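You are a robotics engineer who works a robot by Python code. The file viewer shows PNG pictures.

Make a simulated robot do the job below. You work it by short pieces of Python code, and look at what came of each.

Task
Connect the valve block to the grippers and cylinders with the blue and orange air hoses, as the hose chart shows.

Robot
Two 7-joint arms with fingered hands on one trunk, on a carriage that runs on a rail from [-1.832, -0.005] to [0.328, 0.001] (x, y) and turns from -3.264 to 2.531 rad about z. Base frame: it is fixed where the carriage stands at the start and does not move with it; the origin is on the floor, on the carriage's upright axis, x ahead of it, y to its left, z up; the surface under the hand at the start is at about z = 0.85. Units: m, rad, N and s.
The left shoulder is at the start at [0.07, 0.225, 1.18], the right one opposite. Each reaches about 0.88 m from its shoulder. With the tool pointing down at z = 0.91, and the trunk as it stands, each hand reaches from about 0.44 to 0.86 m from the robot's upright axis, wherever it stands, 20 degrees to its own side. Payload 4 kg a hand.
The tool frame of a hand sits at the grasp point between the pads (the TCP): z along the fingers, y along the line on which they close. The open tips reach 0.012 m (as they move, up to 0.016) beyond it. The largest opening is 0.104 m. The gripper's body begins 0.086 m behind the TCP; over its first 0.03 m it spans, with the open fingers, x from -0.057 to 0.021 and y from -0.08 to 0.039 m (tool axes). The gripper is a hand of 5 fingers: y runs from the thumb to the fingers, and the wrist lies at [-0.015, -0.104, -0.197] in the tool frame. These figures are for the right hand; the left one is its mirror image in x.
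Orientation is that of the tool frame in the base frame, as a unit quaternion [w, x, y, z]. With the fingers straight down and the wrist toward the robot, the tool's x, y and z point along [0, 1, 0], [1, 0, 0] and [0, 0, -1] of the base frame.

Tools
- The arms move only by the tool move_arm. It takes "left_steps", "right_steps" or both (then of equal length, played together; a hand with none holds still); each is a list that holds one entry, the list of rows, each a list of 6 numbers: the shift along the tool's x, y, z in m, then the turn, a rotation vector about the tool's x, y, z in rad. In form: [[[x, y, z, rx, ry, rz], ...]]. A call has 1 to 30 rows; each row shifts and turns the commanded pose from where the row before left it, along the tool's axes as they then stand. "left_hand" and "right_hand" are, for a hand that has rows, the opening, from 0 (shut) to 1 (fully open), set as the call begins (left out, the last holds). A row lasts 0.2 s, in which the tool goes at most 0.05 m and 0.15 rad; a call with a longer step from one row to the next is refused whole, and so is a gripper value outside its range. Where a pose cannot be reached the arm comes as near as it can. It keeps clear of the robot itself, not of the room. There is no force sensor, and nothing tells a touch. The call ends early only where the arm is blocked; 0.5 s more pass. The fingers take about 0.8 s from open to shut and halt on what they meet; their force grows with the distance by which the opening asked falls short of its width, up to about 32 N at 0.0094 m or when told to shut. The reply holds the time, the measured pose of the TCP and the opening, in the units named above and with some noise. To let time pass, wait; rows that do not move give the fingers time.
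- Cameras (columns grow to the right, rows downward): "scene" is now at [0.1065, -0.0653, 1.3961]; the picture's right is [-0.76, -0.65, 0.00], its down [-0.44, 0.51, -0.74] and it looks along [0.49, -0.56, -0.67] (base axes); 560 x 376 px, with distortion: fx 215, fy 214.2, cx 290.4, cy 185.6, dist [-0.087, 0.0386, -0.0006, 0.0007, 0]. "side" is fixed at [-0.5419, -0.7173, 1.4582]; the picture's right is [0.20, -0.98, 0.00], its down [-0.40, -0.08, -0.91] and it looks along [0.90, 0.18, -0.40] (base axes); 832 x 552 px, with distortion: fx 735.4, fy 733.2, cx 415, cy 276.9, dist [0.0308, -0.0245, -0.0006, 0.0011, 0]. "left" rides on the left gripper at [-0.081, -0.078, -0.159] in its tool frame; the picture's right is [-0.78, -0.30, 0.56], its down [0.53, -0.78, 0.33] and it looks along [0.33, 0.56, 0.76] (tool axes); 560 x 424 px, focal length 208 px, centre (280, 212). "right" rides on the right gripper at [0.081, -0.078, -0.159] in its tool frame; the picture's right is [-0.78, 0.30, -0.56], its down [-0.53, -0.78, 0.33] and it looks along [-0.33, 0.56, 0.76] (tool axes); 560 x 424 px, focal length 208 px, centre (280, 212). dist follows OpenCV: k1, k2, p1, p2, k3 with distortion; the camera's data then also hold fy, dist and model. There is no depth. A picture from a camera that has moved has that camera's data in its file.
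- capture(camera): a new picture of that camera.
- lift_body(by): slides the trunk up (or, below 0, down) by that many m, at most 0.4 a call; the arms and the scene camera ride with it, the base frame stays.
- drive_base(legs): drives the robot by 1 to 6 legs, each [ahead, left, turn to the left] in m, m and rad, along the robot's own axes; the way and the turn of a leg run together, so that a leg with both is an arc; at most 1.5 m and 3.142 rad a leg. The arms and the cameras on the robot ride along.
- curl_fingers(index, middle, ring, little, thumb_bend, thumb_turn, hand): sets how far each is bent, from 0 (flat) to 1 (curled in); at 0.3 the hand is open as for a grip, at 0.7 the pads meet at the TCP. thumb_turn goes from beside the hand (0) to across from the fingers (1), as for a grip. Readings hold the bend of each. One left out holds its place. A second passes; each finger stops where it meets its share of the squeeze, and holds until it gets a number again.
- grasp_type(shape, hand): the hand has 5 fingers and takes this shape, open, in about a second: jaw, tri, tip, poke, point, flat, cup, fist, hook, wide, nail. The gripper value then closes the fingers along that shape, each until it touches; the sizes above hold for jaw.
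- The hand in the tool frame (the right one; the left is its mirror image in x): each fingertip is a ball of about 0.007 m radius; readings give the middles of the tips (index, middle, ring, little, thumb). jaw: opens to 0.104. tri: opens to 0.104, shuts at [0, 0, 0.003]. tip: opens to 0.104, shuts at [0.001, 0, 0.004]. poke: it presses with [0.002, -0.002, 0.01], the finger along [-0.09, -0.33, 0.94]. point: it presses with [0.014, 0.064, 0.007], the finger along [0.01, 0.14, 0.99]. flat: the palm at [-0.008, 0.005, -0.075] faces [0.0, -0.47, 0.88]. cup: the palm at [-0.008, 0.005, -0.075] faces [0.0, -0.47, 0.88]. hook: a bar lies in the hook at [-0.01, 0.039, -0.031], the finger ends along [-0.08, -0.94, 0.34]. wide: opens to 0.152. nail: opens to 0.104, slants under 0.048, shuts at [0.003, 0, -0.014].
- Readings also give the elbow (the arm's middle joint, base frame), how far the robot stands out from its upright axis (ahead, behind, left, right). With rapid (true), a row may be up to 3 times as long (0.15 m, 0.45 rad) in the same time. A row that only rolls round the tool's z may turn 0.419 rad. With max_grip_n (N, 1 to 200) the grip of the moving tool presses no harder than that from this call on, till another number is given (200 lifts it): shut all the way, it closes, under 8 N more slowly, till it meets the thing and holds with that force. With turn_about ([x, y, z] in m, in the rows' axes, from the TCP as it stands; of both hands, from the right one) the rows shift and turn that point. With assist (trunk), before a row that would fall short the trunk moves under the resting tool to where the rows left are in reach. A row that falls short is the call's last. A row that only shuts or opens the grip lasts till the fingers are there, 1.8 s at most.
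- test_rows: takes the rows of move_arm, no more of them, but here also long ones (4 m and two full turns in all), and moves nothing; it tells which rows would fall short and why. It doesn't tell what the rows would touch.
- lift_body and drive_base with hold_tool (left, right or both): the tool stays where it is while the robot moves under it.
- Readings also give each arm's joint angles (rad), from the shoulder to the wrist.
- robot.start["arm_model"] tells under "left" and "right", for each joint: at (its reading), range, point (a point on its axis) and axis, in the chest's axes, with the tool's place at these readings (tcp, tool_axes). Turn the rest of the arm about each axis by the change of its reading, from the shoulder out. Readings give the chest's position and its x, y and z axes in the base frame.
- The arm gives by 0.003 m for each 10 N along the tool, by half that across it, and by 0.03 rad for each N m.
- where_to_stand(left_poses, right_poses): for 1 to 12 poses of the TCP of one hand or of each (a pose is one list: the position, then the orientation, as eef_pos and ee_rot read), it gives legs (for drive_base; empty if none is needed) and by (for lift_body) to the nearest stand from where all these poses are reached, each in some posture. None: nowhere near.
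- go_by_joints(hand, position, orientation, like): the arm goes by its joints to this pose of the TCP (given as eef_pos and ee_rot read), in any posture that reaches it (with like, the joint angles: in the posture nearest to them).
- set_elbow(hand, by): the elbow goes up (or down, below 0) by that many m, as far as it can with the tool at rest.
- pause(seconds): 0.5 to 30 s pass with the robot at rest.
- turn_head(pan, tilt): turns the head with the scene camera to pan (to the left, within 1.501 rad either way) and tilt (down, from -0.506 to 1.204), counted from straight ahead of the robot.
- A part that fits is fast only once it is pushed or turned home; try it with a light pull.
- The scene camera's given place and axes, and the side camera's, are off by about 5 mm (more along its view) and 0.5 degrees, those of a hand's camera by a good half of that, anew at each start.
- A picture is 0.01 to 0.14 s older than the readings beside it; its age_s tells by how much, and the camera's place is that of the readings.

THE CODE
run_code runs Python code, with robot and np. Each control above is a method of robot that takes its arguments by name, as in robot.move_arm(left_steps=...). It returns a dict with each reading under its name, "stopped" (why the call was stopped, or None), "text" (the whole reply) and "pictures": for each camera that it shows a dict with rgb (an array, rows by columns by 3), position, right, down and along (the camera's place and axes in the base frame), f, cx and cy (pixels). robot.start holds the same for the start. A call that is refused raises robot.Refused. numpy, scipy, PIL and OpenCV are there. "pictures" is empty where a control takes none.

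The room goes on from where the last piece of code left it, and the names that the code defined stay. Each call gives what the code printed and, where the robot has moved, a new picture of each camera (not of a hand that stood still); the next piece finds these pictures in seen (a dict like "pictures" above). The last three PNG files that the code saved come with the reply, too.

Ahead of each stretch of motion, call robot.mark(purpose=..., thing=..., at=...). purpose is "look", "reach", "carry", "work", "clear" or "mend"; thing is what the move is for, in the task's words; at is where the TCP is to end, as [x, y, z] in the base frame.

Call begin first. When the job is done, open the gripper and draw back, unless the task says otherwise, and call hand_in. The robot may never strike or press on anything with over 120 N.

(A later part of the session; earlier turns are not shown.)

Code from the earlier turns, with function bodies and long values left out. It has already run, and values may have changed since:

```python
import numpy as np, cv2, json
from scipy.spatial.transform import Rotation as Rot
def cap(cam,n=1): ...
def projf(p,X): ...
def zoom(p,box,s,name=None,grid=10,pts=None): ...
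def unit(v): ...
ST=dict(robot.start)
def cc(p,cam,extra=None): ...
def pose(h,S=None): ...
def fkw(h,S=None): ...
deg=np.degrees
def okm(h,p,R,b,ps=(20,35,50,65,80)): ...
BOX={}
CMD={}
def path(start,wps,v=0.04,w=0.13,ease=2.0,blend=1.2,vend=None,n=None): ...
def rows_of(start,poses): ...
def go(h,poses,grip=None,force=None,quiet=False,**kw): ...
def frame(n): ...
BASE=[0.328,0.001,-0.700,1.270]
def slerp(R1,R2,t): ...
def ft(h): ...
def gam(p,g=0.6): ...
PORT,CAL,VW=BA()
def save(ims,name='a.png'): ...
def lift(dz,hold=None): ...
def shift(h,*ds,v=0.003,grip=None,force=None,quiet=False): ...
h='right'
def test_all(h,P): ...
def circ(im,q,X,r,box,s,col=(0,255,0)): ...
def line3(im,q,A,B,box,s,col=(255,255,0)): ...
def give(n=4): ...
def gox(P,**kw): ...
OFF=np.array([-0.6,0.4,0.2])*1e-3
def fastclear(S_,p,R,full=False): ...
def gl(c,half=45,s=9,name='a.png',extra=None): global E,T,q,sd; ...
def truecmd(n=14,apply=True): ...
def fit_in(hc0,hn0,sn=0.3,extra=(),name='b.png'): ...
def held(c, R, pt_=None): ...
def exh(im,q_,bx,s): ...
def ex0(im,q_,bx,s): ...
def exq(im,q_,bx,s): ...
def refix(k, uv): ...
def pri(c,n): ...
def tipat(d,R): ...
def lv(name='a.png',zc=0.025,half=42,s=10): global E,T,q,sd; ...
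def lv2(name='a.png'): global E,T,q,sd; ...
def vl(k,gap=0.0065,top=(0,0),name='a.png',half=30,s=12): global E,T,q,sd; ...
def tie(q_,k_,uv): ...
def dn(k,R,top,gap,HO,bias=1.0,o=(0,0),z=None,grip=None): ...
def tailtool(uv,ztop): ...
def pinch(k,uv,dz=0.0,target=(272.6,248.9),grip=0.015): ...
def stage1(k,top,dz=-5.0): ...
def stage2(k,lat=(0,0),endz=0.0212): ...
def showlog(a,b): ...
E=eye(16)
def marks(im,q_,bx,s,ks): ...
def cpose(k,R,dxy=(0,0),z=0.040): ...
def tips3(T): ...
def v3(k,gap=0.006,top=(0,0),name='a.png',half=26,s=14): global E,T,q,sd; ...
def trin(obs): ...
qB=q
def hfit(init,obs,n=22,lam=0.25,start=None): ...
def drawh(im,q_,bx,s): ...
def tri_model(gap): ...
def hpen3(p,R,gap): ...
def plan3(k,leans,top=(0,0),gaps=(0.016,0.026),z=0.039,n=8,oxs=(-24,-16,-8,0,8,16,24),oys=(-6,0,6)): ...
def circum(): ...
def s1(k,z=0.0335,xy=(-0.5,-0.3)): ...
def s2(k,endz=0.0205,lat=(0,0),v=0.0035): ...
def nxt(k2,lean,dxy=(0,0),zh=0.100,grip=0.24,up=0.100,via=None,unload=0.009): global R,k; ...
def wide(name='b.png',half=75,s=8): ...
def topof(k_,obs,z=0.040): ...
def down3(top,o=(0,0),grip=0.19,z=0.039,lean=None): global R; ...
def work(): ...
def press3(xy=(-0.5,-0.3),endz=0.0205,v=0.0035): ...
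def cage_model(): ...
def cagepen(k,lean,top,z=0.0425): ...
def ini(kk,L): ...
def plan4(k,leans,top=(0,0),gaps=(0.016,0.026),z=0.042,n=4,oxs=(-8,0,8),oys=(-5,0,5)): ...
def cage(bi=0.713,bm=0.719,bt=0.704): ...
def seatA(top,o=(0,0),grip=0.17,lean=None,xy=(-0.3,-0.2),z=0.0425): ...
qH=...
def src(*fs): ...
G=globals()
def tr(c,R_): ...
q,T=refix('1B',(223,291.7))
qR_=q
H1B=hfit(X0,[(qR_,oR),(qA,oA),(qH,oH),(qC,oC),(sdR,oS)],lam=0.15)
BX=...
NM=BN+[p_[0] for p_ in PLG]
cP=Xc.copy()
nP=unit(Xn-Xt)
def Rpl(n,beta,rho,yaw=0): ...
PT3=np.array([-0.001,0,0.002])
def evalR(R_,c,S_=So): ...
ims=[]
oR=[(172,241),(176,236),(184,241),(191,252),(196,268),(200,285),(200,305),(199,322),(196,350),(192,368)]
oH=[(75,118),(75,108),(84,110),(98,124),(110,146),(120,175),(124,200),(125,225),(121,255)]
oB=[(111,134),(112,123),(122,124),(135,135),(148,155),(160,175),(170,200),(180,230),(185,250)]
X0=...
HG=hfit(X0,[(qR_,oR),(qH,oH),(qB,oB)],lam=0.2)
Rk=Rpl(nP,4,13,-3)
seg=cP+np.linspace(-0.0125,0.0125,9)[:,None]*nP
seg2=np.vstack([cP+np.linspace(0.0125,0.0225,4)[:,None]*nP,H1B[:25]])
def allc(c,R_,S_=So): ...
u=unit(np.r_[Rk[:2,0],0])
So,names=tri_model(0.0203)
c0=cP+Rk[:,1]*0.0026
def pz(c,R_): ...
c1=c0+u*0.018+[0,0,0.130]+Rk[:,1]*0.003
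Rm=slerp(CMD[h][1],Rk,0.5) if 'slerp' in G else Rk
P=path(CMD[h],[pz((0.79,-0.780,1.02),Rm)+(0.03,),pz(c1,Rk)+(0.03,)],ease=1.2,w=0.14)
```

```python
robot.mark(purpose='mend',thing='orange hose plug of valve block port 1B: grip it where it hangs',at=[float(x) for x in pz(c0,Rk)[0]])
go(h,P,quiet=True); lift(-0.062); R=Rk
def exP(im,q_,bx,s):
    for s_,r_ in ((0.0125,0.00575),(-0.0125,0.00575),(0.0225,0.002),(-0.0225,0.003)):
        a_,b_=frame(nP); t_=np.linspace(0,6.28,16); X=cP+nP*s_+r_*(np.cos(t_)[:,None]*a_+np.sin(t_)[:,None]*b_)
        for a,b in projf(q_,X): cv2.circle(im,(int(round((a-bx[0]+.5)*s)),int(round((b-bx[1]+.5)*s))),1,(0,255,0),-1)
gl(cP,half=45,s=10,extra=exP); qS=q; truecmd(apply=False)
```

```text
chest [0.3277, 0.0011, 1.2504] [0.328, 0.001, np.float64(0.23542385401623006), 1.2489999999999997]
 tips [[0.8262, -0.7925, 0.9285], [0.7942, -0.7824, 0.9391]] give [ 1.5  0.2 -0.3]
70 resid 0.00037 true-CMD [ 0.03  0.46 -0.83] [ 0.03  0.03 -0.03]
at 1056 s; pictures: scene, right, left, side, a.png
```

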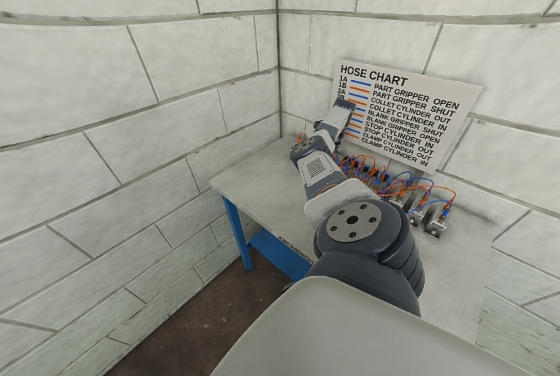

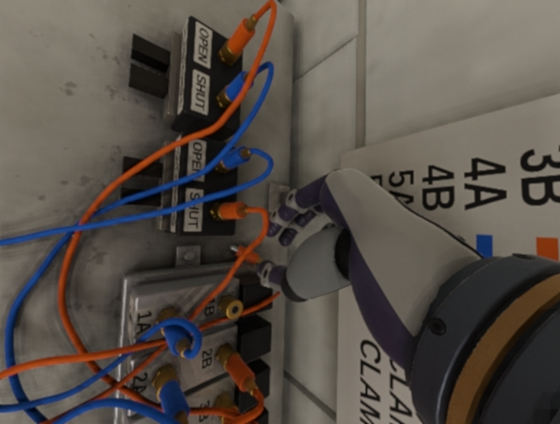

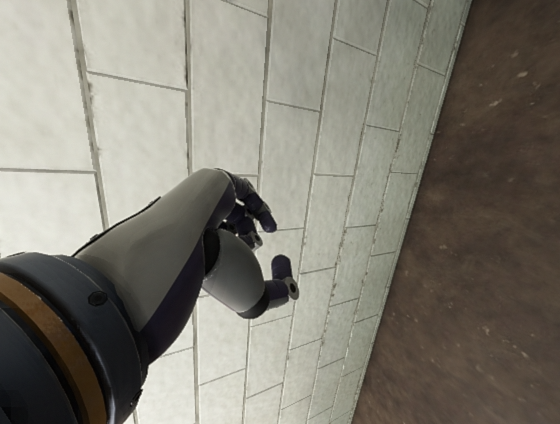

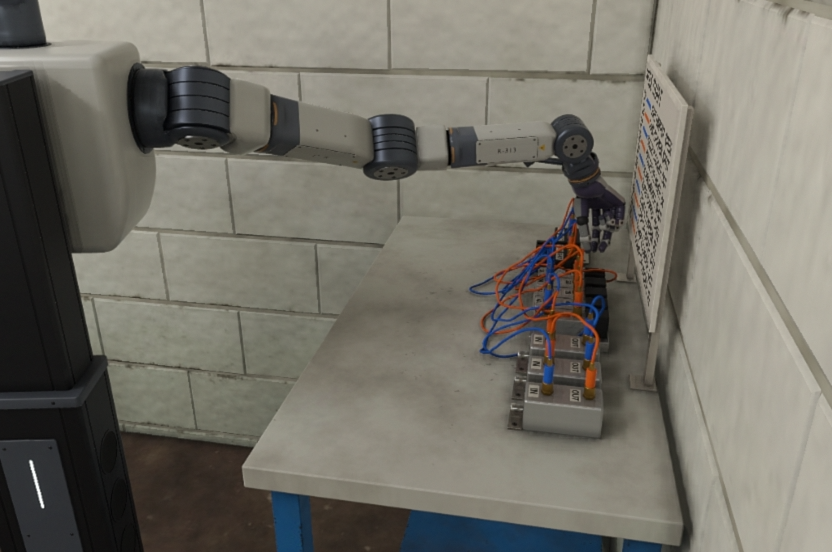

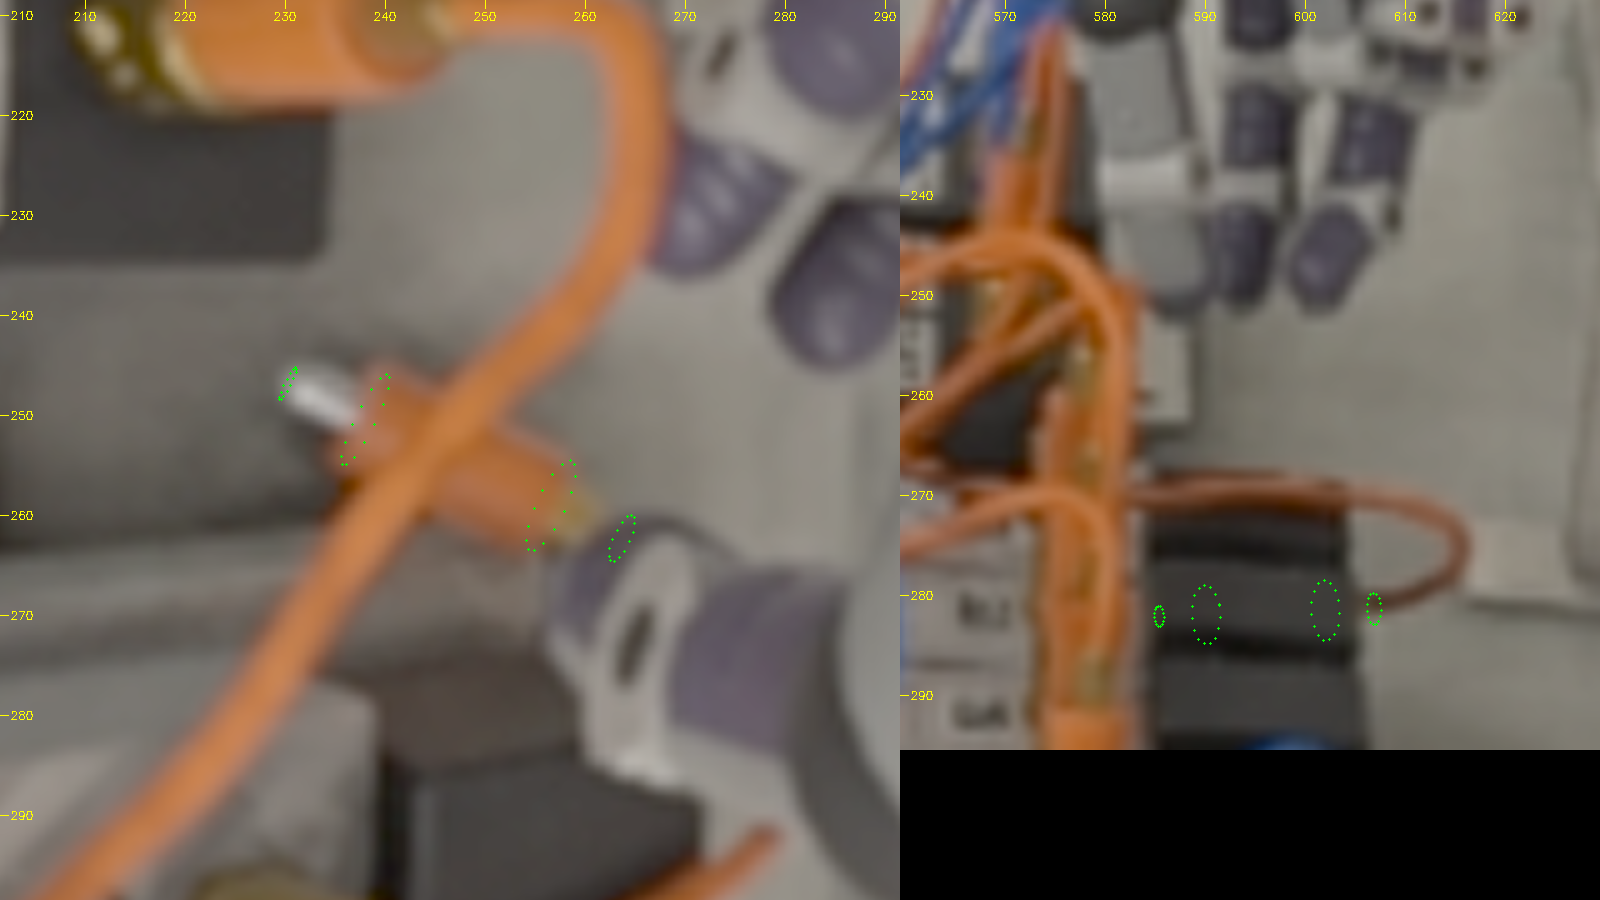

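```python
truecmd()
def wp_(s_,dz,dy,v): return pz(c0+u*s_+[0,0,dz]+Rk[:,1]*dy,Rk)+(v,)
P=path(CMD[h],[wp_(0.012,0.030,0.003,0.016),wp_(0.005,0.012,0.001,0.010),wp_(0.0015,0.004,0.0005,0.005)],ease=1.2)
print(len(P),[allc(p_+OFF+R_@PT3,R_)[0] for p_,R_ in P])
gox(P,quiet=True); gl(cP,half=36,s=12,extra=exP); ft(h)
```

```text
70 resid 0.00037 true-CMD [ 0.03  0.46 -0.83] [ 0.03  0.03 -0.03]
8 [(13.0, 'G2hose', 'thumb'), (11.6, 'G2hose', 'thumb'), (8.1, 'V', 'thumb'), (5.3, 'V', 'thumb'), (2.5, 'V', 'thumb'), (0.8, 'V', 'thumb'), (0.8, 'V', 'thumb'), (1.1, 'V', 'thumb')]
 tips [[0.8158, -0.8054, 0.8678], [0.7839, -0.7953, 0.8784]] give [ 0.9 -0.7  2.5]
 tips idx [ 9.1 16.6  4.2] mid [-9.2 17.2  3.1] thumb [ -0.5 -17.2   3. ] bend [0.62, 0.62, 0.95, 0.96, 0.62, 1.0]
at 1058 s; pictures: scene, right, side, a.png
```

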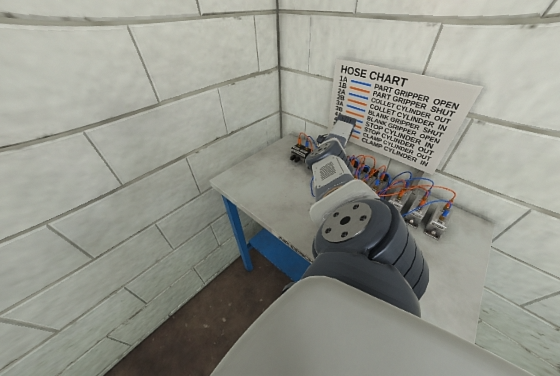

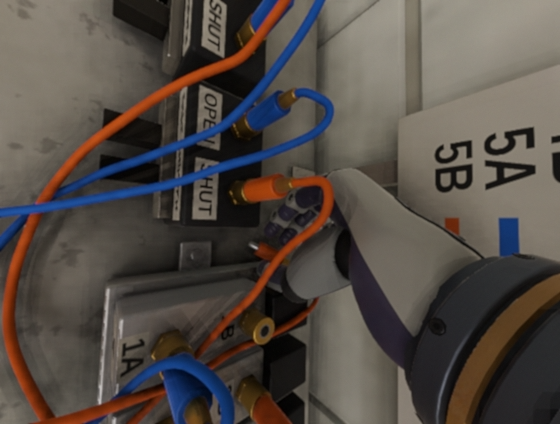

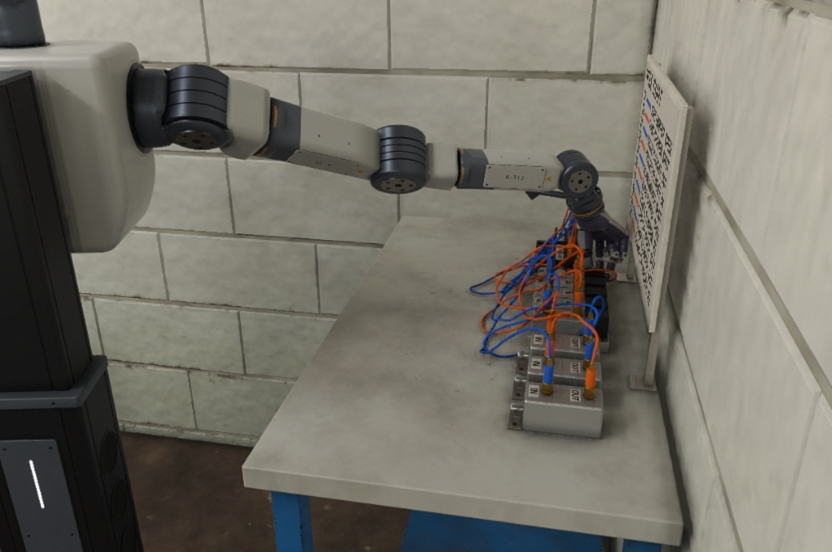

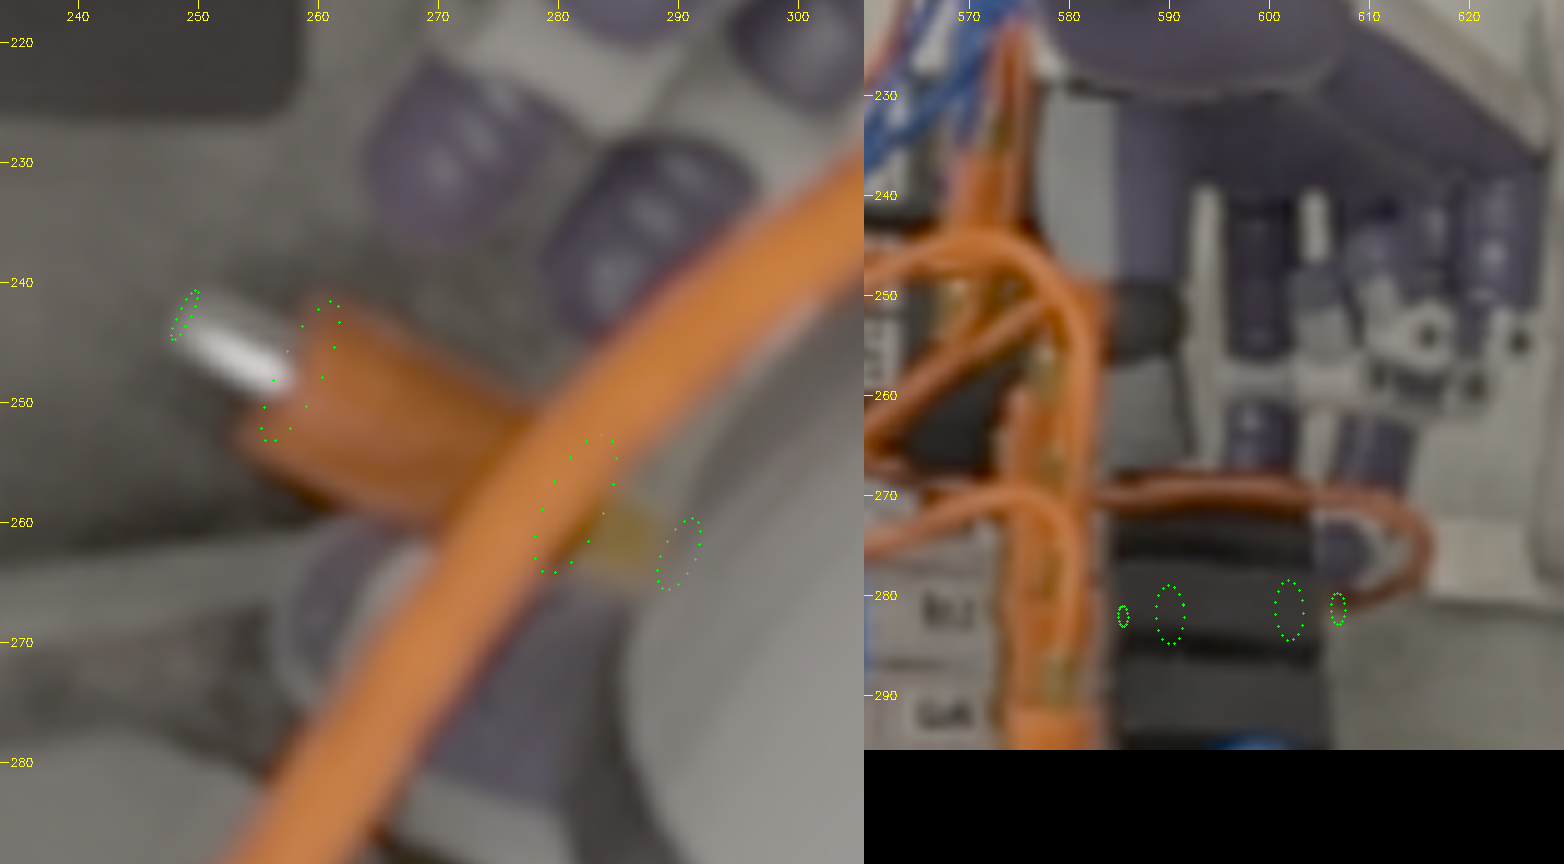

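```python
uv=projf(q,PORT['1B'])[0]; print(uv); bx=(225,265,305,345); im=zoom(gam(q,.6),bx,12,grid=10); circ(im,q,PORT['1B'],0.003,bx,12,(255,0,255))
def L3(a,b,col): line3(im,q,np.array(a),np.array(b),bx,12,col)
L3((0.7713,-0.8143,0.9068),(0.7713,-0.78,0.9068),(0,255,255)); L3((0.7775,-0.7785,0.9003),(0.7775,-0.75,0.9003),(255,255,0)); save([im],'a.png')
print('plug in tool',(T[1].T@(cP-T[0])*1e3).round(1),(T[1].T@nP).round(3)); print(pose(h)[0]-CMD[h][0],fkw(h)[0]-CMD[h][0],E['d'],E['rot'],deg(Rot.from_matrix(pose(h)[1]@CMD[h][1].T).as_rotvec()))
```

```text
[264.9065 328.3407]
plug in tool [-1.  -1.6  8.5] [ 0.996 -0.049  0.081]
[ 0.0007 -0.0002  0.002 ] [-0.0001 -0.0004  0.0034] [-0.1739  0.9879  4.1368] [-0.1793  0.3242 -0.0466] [-0.1106  0.2207 -0.2231]
at 1058 s; pictures: a.png
```

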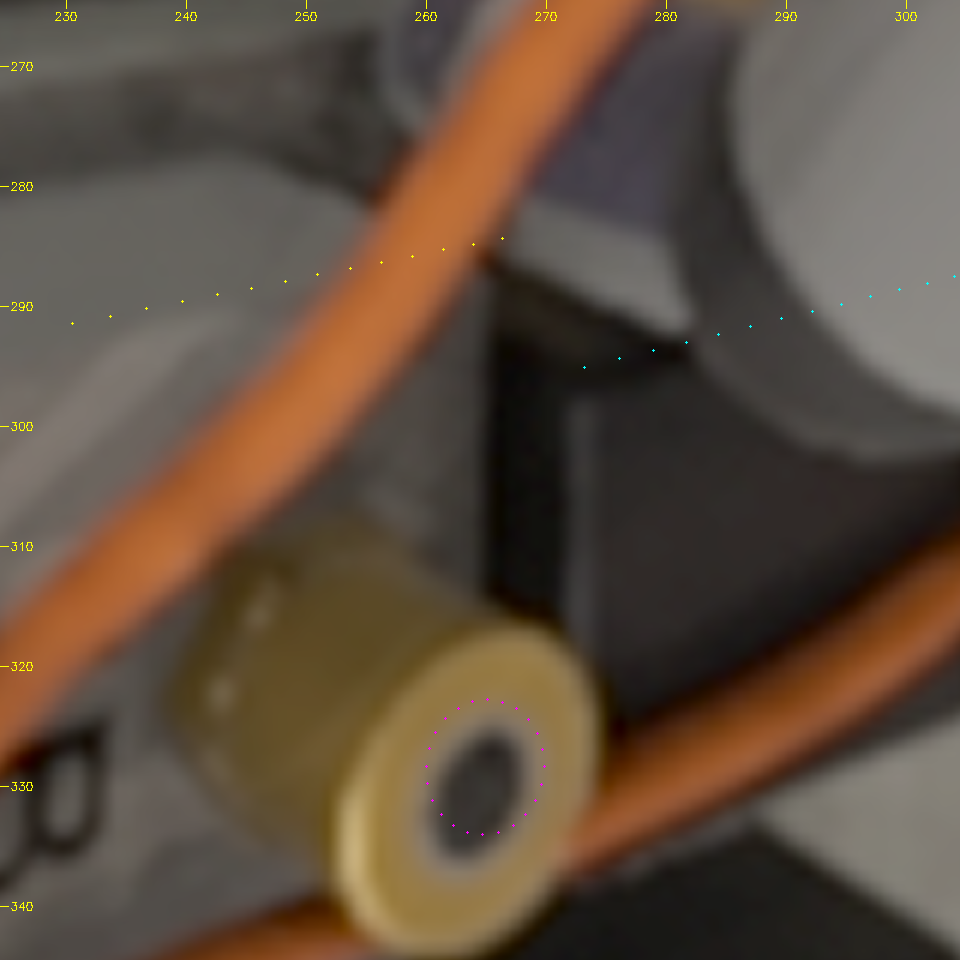

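```python
P=path(CMD[h],[wp_(0.0003,0.003,0.0018,0.003),wp_(-0.0003,-0.0002,0.0018,0.003)],ease=1.0)
gox(P,quiet=True); gl(cP,half=36,s=12,extra=exP); ft(h); print('plug in tool',(T[1].T@(cP-T[0])*1e3).round(1),pose(h)[0]-CMD[h][0],fkw(h)[0]-CMD[h][0],E['d'],E['rot'])
```

```text
tips [[0.816, -0.8077, 0.8676], [0.7841, -0.7975, 0.8782]] give [-0.1  1.2  6.7]
 tips idx [ 9.1 16.6  4.2] mid [-9.2 17.2  3.1] thumb [ -0.5 -17.2   3. ] bend [0.62, 0.62, 0.95, 0.96, 0.62, 1.0]
plug in tool [ 0.8 -3.   8.1] [-0.001   0.0013  0.007 ] [-0.0004  0.002   0.0069] [-0.9319  2.3082  6.9129] [-0.0353  0.3388 -0.2613]
at 1059 s; pictures: scene, side, a.png
```

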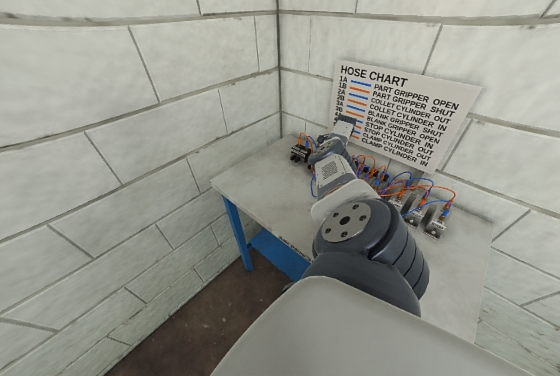

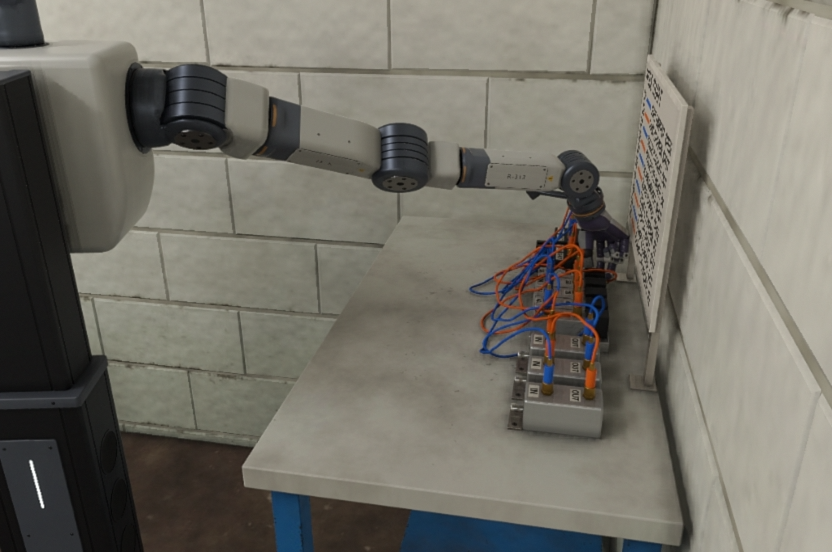

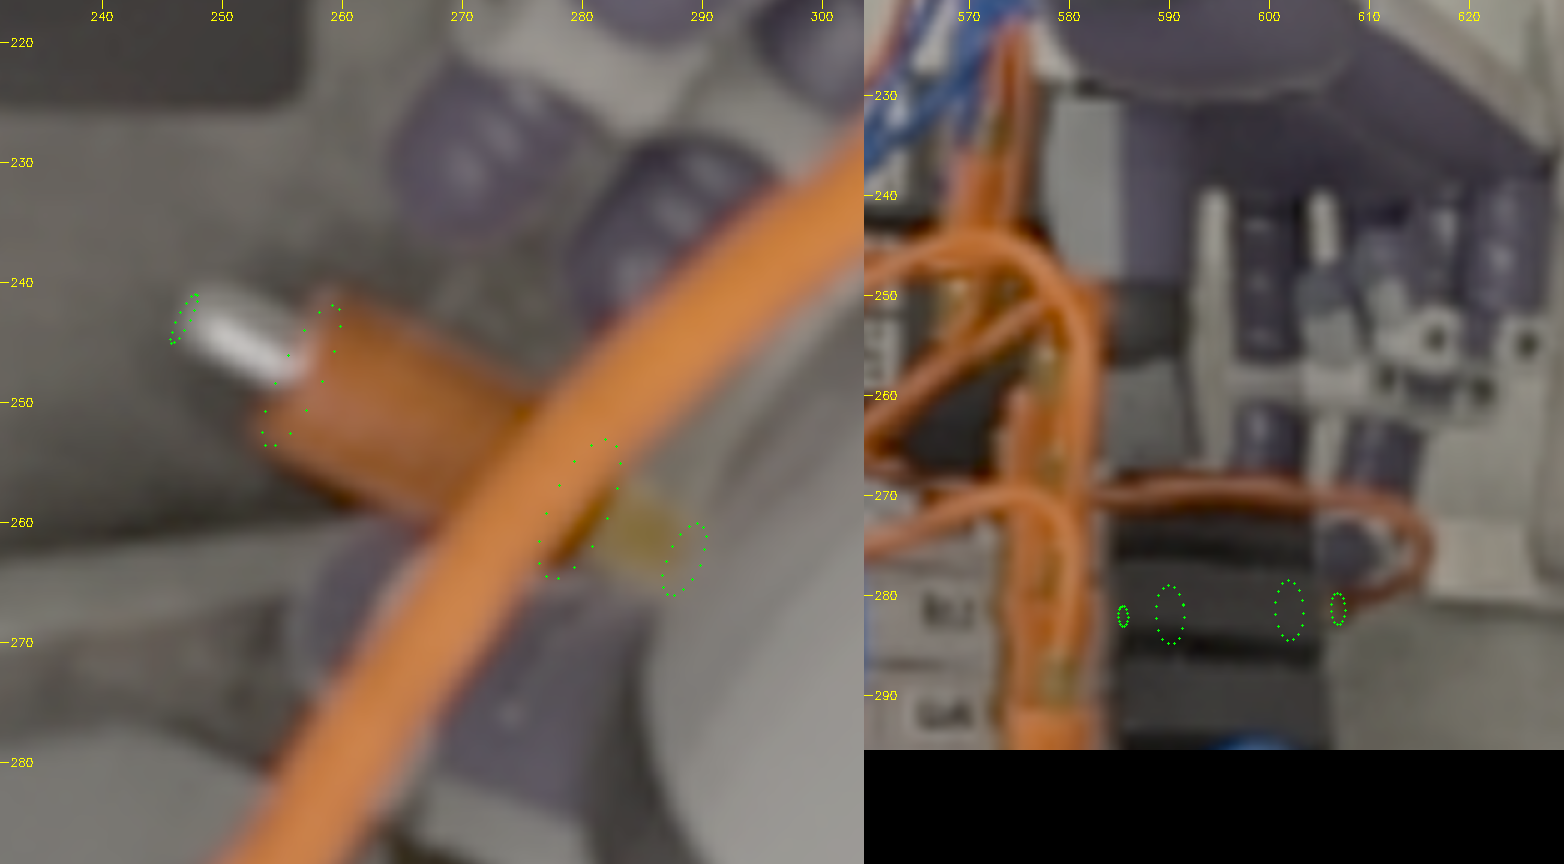

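```python
BX[3]=[0.553,0.7835,-0.818,-0.694,0.8487,0.8705]
f_=np.array(ST[h+'_fingertips']); th_t=np.array([0,-0.0173,0.003]); thW=T[0]+T[1]@th_t; print('thumb',thW)
def allp(p_,R_,S_):
    out,idx=fastclear(S_,p_,R_,True); X=S_[:,:3]@R_.T+p_; r=[(out[i],NM[i],names[idx[i]]) for i in range(len(out))]
    for nm,pts,rr in (('plug',seg,0.00575),('ends',seg2,0.0025),('G2hose',HG,0.002)):
        d=np.linalg.norm(X[:,None]-pts[None],axis=2).min(1)-S_[:,3]-rr; r.append((d.min(),nm,names[d.argmin()]))
    return [(round(float(a)*1e3,1),b,c_) for a,b,c_ in sorted(r)[:5]]
print('now',allp(T[0],T[1],So))
for rho in (13,20,24,28,32):
    for beta in (4,2,0,-2,-4):
        R_=Rpl(nP,beta,rho,-3); p_=thW-R_@th_t; a_=[x for x in allp(p_,R_,So) if x[1] not in('Vb',)]
        print(rho,beta,(R_.T@(cP-p_)*1e3).round(1),a_[:3],okm(h,p_,R_,BASE))
```

```text
thumb [ 0.7842 -0.7971  0.8781]
now [(0.2, 'Vb', 'thumb'), (0.2, 'chart', 'little'), (2.3, 'plug', 'thumb'), (2.7, 'Vs', 'thumb'), (3.7, 'V', 'thumb')]
13 4 [ 0.8 -3.   8.1] [(0.2, 'chart', 'little'), (2.3, 'plug', 'thumb'), (2.7, 'Vs', 'thumb')] 5
13 2 [ 1.  -3.   8.1] [(2.3, 'plug', 'thumb'), (2.7, 'chart', 'little'), (3.1, 'Vs', 'thumb')] 5
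13 0 [ 1.2 -3.   8.1] [(1.0, 'G2hose', 'palm'), (2.3, 'plug', 'thumb'), (3.0, 'V', 'thumb')] 5
13 -2 [ 1.3 -3.   8. ] [(-2.6, 'G2hose', 'palm'), (2.3, 'plug', 'thumb'), (2.6, 'V', 'thumb')] 5
13 -4 [ 1.5 -3.   8. ] [(-6.0, 'G2hose', 'palm'), (2.3, 'plug', 'thumb'), (2.3, 'V', 'thumb')] 5
20 4 [ 0.9 -2.5  6.3] [(-5.9, 'chart', 'little'), (2.3, 'plug', 'thumb'), (4.9, 'Vs', 'thumb')] 0
20 2 [ 1.  -2.5  6.3] [(-3.2, 'chart', 'little'), (2.3, 'plug', 'thumb'), (4.9, 'Vs', 'thumb')] 0
20 0 [ 1.2 -2.5  6.3] [(-0.5, 'chart', 'little'), (2.3, 'plug', 'thumb'), (3.3, 'G2hose', 'palm')] 0
20 -2 [ 1.3 -2.5  6.2] [(-0.4, 'G2hose', 'palm'), (2.2, 'chart', 'little'), (2.3, 'plug', 'thumb')] 0
20 -4 [ 1.4 -2.5  6.2] [(-4.1, 'G2hose', 'palm'), (2.3, 'plug', 'thumb'), (4.9, 'V', 'thumb')] 0
24 4 [ 1.  -2.3  5.3] [(-8.3, 'chart', 'little'), (2.3, 'plug', 'thumb'), (5.0, 'Vs', 'thumb')] 0
24 2 [ 1.1 -2.3  5.3] [(-6.5, 'chart', 'little'), (2.3, 'plug', 'thumb'), (5.0, 'Vs', 'thumb')] 0
24 0 [ 1.2 -2.3  5.2] [(-4.0, 'chart', 'little'), (2.3, 'plug', 'thumb'), (5.0, 'Vs', 'thumb')] 0
24 -2 [ 1.2 -2.3  5.2] [(-1.4, 'chart', 'little'), (2.0, 'G2hose', 'thumb'), (2.3, 'plug', 'thumb')] 0
24 -4 [ 1.3 -2.3  5.1] [(-1.2, 'G2hose', 'thumb'), (1.3, 'chart', 'little'), (2.3, 'plug', 'thumb')] 0
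28 4 [ 1.1 -2.2  4.3] [(-10.9, 'chart', 'palm'), (2.3, 'plug', 'thumb'), (3.9, 'table', 'index')] 0
28 2 [ 1.1 -2.2  4.2] [(-8.2, 'chart', 'palm'), (2.3, 'plug', 'thumb'), (3.6, 'table', 'index')] 0
28 0 [ 1.2 -2.2  4.2] [(-5.5, 'chart', 'palm'), (2.3, 'plug', 'thumb'), (3.3, 'table', 'index')] 0
28 -2 [ 1.2 -2.2  4.1] [(-3.2, 'chart', 'little'), (2.3, 'plug', 'thumb'), (3.1, 'table', 'index')] 0
28 -4 [ 1.2 -2.2  4.1] [(-1.1, 'chart', 'little'), (2.1, 'G2hose', 'palm'), (2.3, 'plug', 'thumb')] 0
32 4 [ 1.2 -2.1  3.2] [(-10.3, 'chart', 'palm'), (1.9, 'table', 'index'), (2.3, 'plug', 'thumb')] 0
32 2 [ 1.2 -2.1  3.2] [(-9.7, 'chart', 'palm'), (1.6, 'table', 'index'), (2.3, 'plug', 'thumb')] 0
32 0 [ 1.2 -2.1  3.1] [(-7.9, 'chart', 'palm'), (1.3, 'table', 'index'), (2.3, 'plug', 'thumb')] 0
32 -2 [ 1.2 -2.1  3.1] [(-5.6, 'chart', 'palm'), (1.1, 'table', 'index'), (2.3, 'plug', 'thumb')] 0
32 -4 [ 1.2 -2.1  3. ] [(-3.0, 'chart', 'palm'), (0.8, 'table', 'index'), (2.3, 'plug', 'thumb')] 0
at 1059 s; pictures: none, as the robot has not moved
```

```python
shift(h,(0,0,7.2),v=0.005,quiet=True); gl(cP,half=36,s=12,extra=exP); print('plug in tool',(T[1].T@(cP-T[0])*1e3).round(1),pose(h)[0]-CMD[h][0],fkw(h)[0]-CMD[h][0],E['d'],E['rot'])
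sd=cc(cap('side',30),'side',VW['side']); bx=(565,190,665,300); s=11; im=zoom(gam(sd,.7),bx,s,grid=10)
for X_,r_,n_ in zip(So[:,:3]@T[1].T+T[0],So[:,3],names):
    if n_ in('little','palm'): circ(im,sd,X_,r_,bx,s,(255,255,0))
for x_ in (0.78,0.80,0.82): line3(im,sd,np.array([x_,-0.8577,0.958]),np.array([x_,-0.8585,1.05]),bx,s,(0,255,0))
save([im],'b.png')
for rho,beta in ((20,0),(24,-2),(28,-3)):
    R_=Rpl(nP,beta,rho,-3); p_=thW-R_@th_t; print(rho,robot.test_rows(**{h+'_steps':[rows_of(CMD[h],[(p_-OFF,R_)])]})['text'][:200])
print(ST[h+'_joint angles'])
```

```text
tips [[0.816, -0.8077, 0.8671], [0.7833, -0.7983, 0.8783]] give [ 1.3 -0.8 -0.9]
plug in tool [ 0.7 -3.1  7.7] [ 0.     -0.0004 -0.001 ] [ 0.0013 -0.0003 -0.0004] [-0.4526  0.9121  0.2914] [-0.2199  0.297   0.0032]
20 every row is in reach
right fingertips at the last pose, as now bent (base frame): [[0.815, -0.809, 0.863], [0.807, -0.824, 0.869], [0.806, -0.82, 0.934], [0.803, -0.828, 0.944], [0.785, -0.799, 0.878
24 right hand would fall short: row 1 (row 1: the arm is stretched; short by 0.003 m and 0.122 rad; the last pose is in reach with the trunk moved by -0.1 m; with assist the robot looks for a place from 
28 right hand would fall short: row 1 (row 1: the arm is stretched; short by 0.003 m and 0.192 rad; no clear posture reaches the last pose from here; it does with the tool turned by [-0.227, -0.436, 0.17
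[0.864, 0.965, 1.585, 0.463, -0.766, -1.005, -0.791]
at 1060 s; pictures: scene, side, a.png, b.png
```

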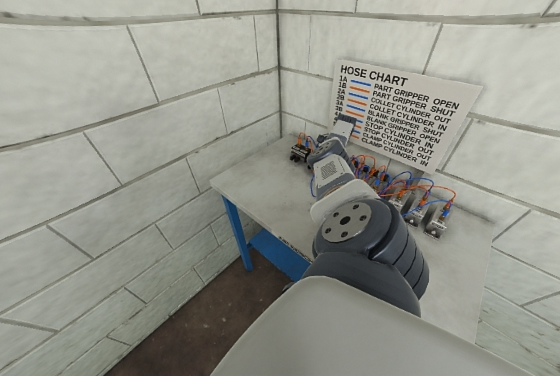

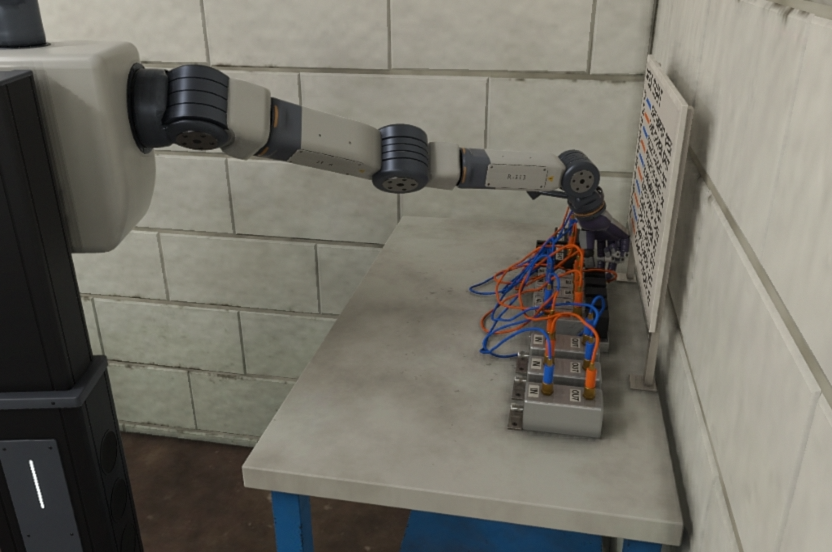

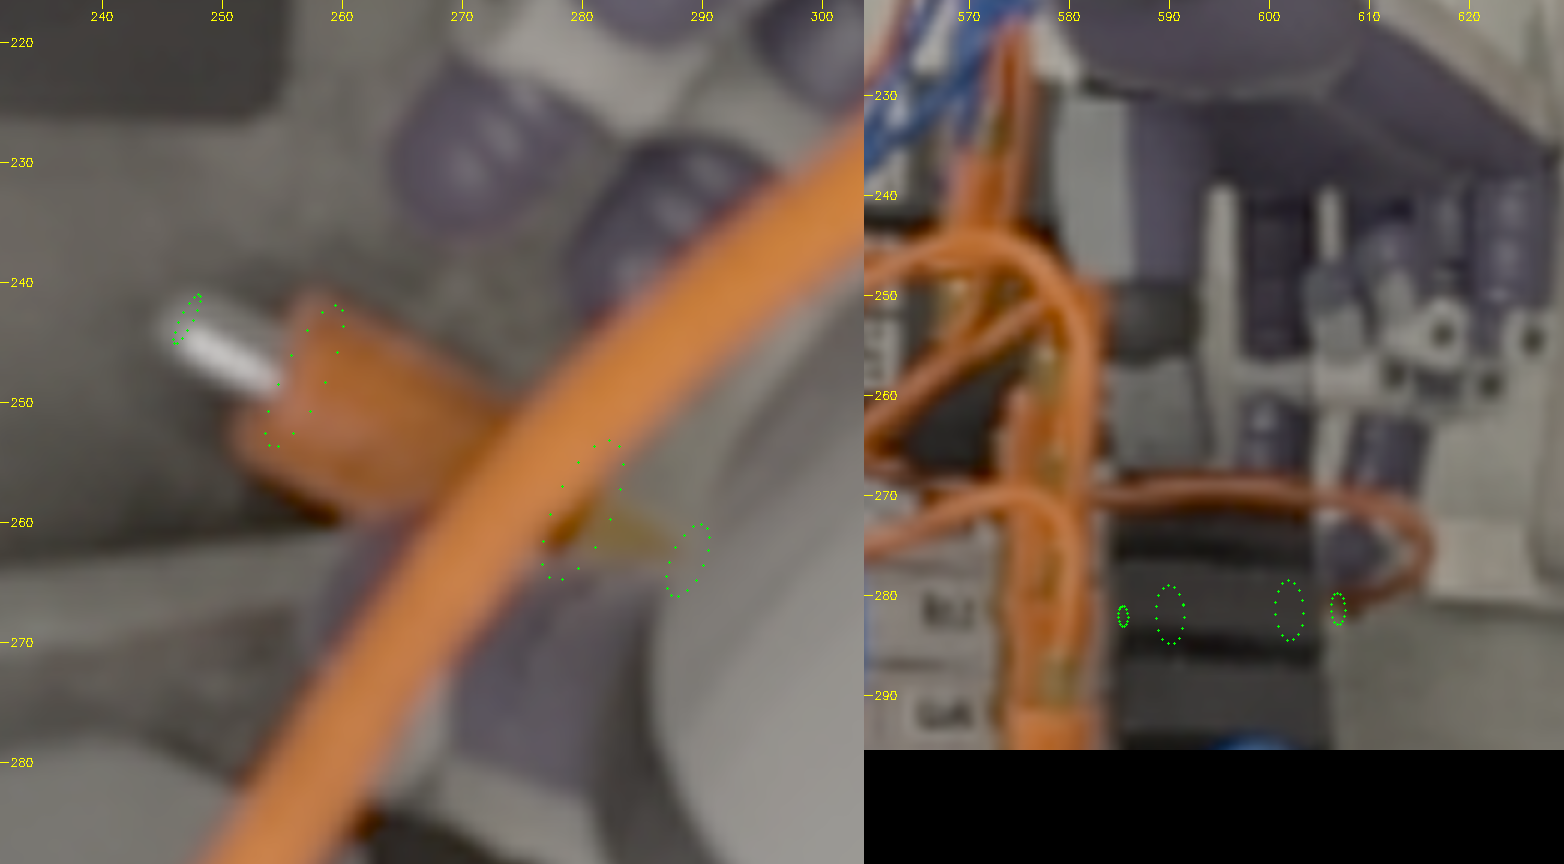

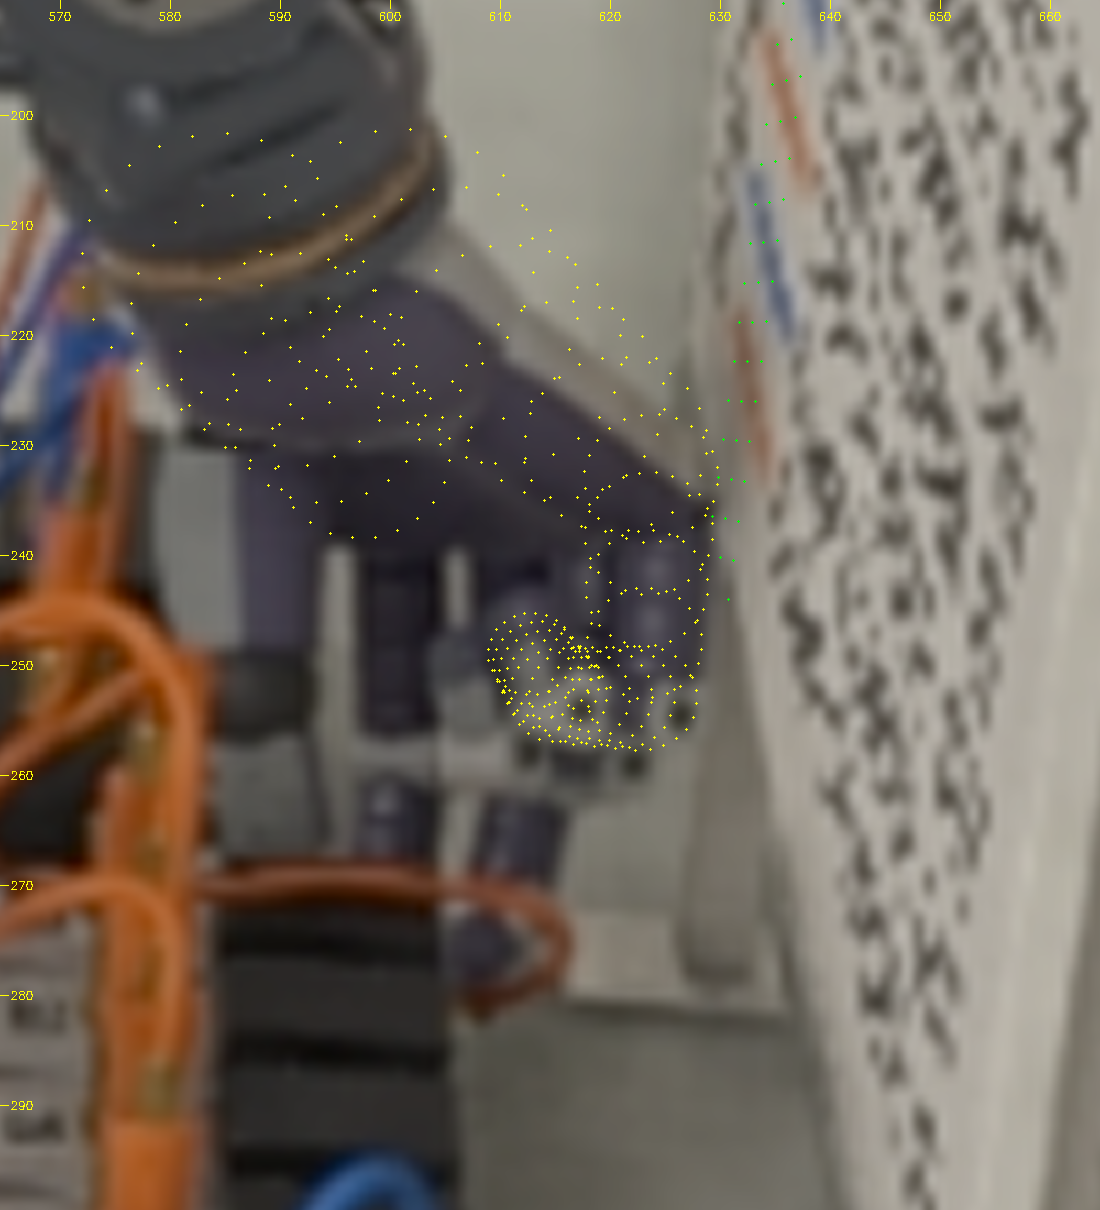

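```python
Rk2=Rpl(nP,-1,20,-3); thC=CMD[h][0]+CMD[h][1]@th_t+u*0.0012+[0,0,0.0002]
P=[]
for t_ in (0.12,0.35,0.62,0.87,1.0):
    R_=slerp(CMD[h][1],Rk2,t_); th_=(CMD[h][0]+CMD[h][1]@th_t)*(1-t_)+thC*t_; P.append((th_-R_@th_t,R_))
print([allp(p_+OFF,R_,So)[:2] for p_,R_ in P])
gox(P,quiet=True); R=Rk2; gl(cP,half=36,s=12,extra=exP); ft(h); print('plug in tool',(T[1].T@(cP-T[0])*1e3).round(1),pose(h)[0]-CMD[h][0],fkw(h)[0]-CMD[h][0],E['d'],E['rot'],ST[h+'_joint angles'])
```

```text
[[(0.4, 'chart', 'little'), (0.7, 'Vb', 'thumb')], [(0.8, 'Vb', 'thumb'), (0.8, 'chart', 'little')], [(0.8, 'Vb', 'thumb'), (1.3, 'chart', 'little')], [(0.9, 'Vb', 'thumb'), (1.7, 'chart', 'little')], [(1.0, 'Vb', 'thumb'), (1.0, 'G2hose', 'palm')]]
 tips [[0.8146, -0.8072, 0.8635], [0.7846, -0.7954, 0.8788]] give [ 0.3  2.3 -0.3]
 tips idx [ 9.1 16.6  4.2] mid [-9.2 17.2  3.1] thumb [  0.3 -17.9   2.8] bend [0.62, 0.62, 0.95, 0.96, 0.63, 1.0]
plug in tool [ 0.2 -2.3  7. ] [-0.0013  0.0022  0.0004] [ 0.0007  0.0032 -0.0006] [-2.9849  2.8754  0.5006] [ 0.1197 -0.9629  0.1601] [0.927, 1.115, 1.639, 0.094, -1.141, -0.93, -0.534]
at 1062 s; pictures: scene, right, side, a.png
```

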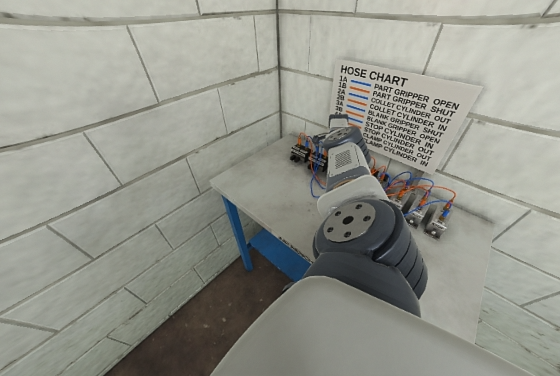

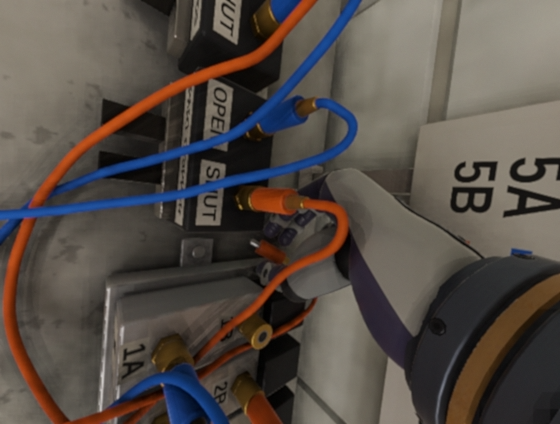

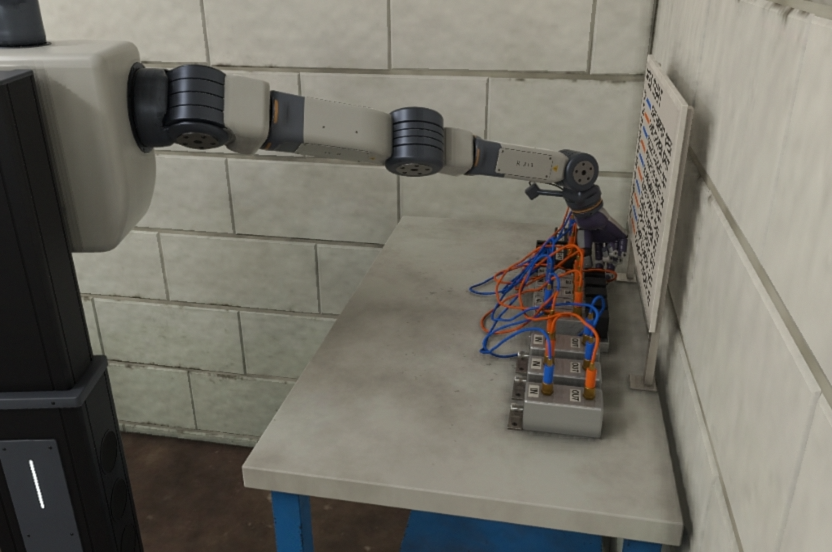

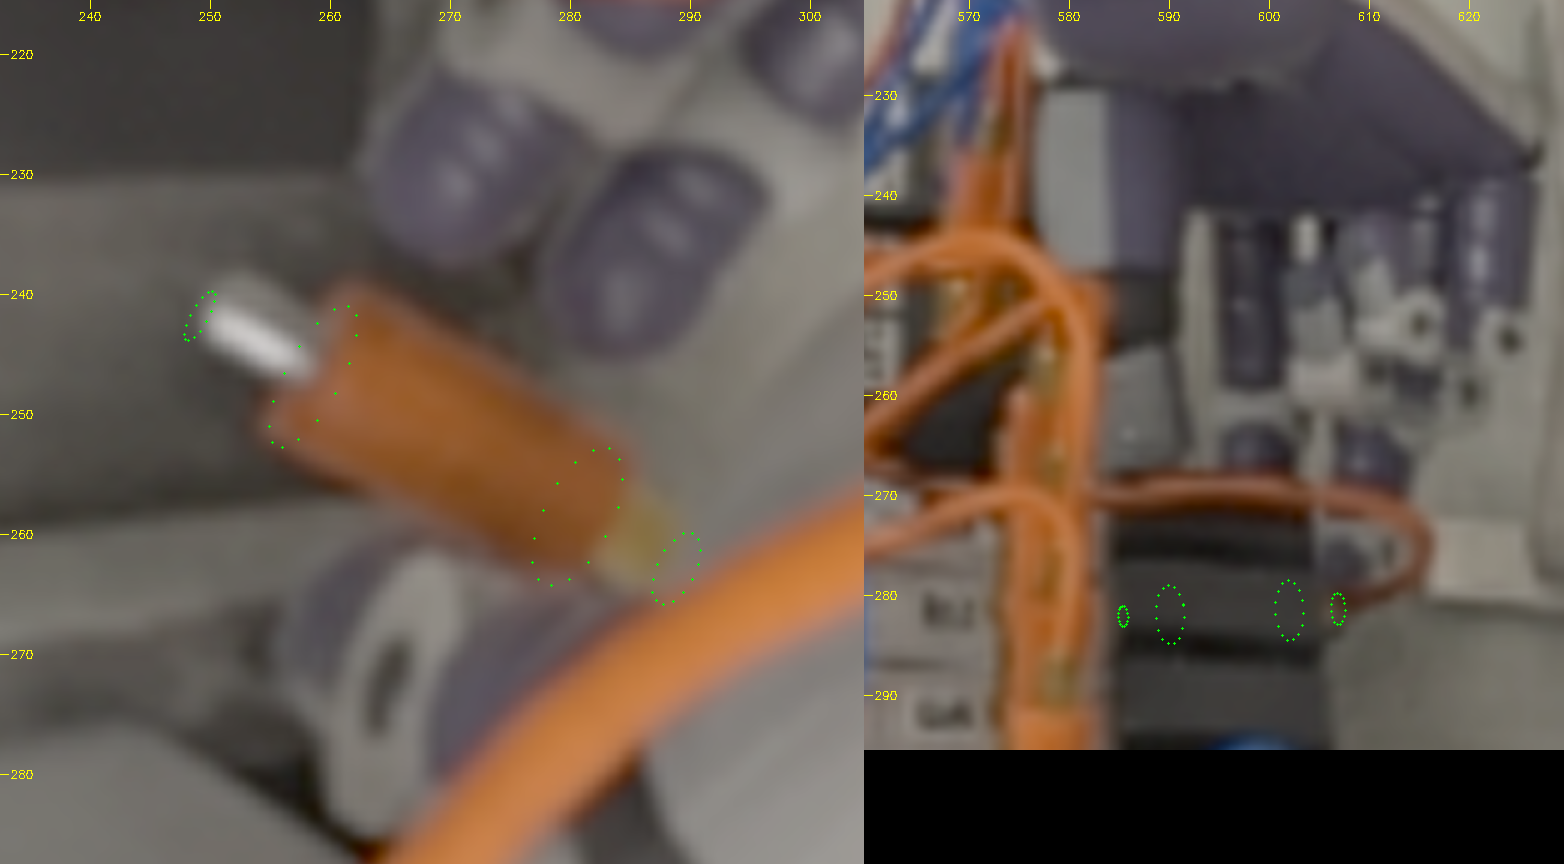

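```python
truecmd()
r=shift(h,(-0.3,-0.3,-1.3),v=0.003,quiet=True); print(r['stopped'],give(0)[0].round(1),ST[h+'_joint angles'])
r=go(h,[CMD[h]],grip=0.0,force=7,quiet=True); print(r['text'][:300])
gl(cP,half=36,s=12,extra=exP); ft(h); print(ST[h+'_finger_gap'],'plug in tool',(T[1].T@(cP-T[0])*1e3).round(1))
```

```text
70 resid 0.00035 true-CMD [-0.26  0.11  0.44] [ 0.03 -0.82  0.07]
None [-0.3  3.   0.9] [0.915, 1.08, 1.58, 0.164, -1.049, -0.948, -0.572]
t: 1064.2
left_eef_pos: [0.6833, 0.3951, 1.1377]
left_ee_rot: [-0.143, 0.841, 0.448, 0.267]
left_finger_gap: 0.0234
left_shape: nail
left_bend: [0.72, 0.93, 0.95, 0.96, 0.5, 1.0]
left_fingertips: [[-0.003, 0.0186, -0.0139], [0.0087, -0.004, -0.0474], [0.0246, -0.0066, -0.0545], [0.036, -0.0088, -0.0
 tips [[0.8075, -0.804, 0.8683], [0.7868, -0.7988, 0.8785]] give [-1.6  1.6  1.7]
 tips idx [7.7 8.5 3.7] mid [-8.1 10.2  4.6] thumb [ -0.6 -13.6   3. ] bend [0.69, 0.68, 0.98, 1.0, 0.67, 1.0]
0.0067 plug in tool [ 0.9 -1.7  7.7]
at 1064 s; pictures: scene, right, side, a.png
```

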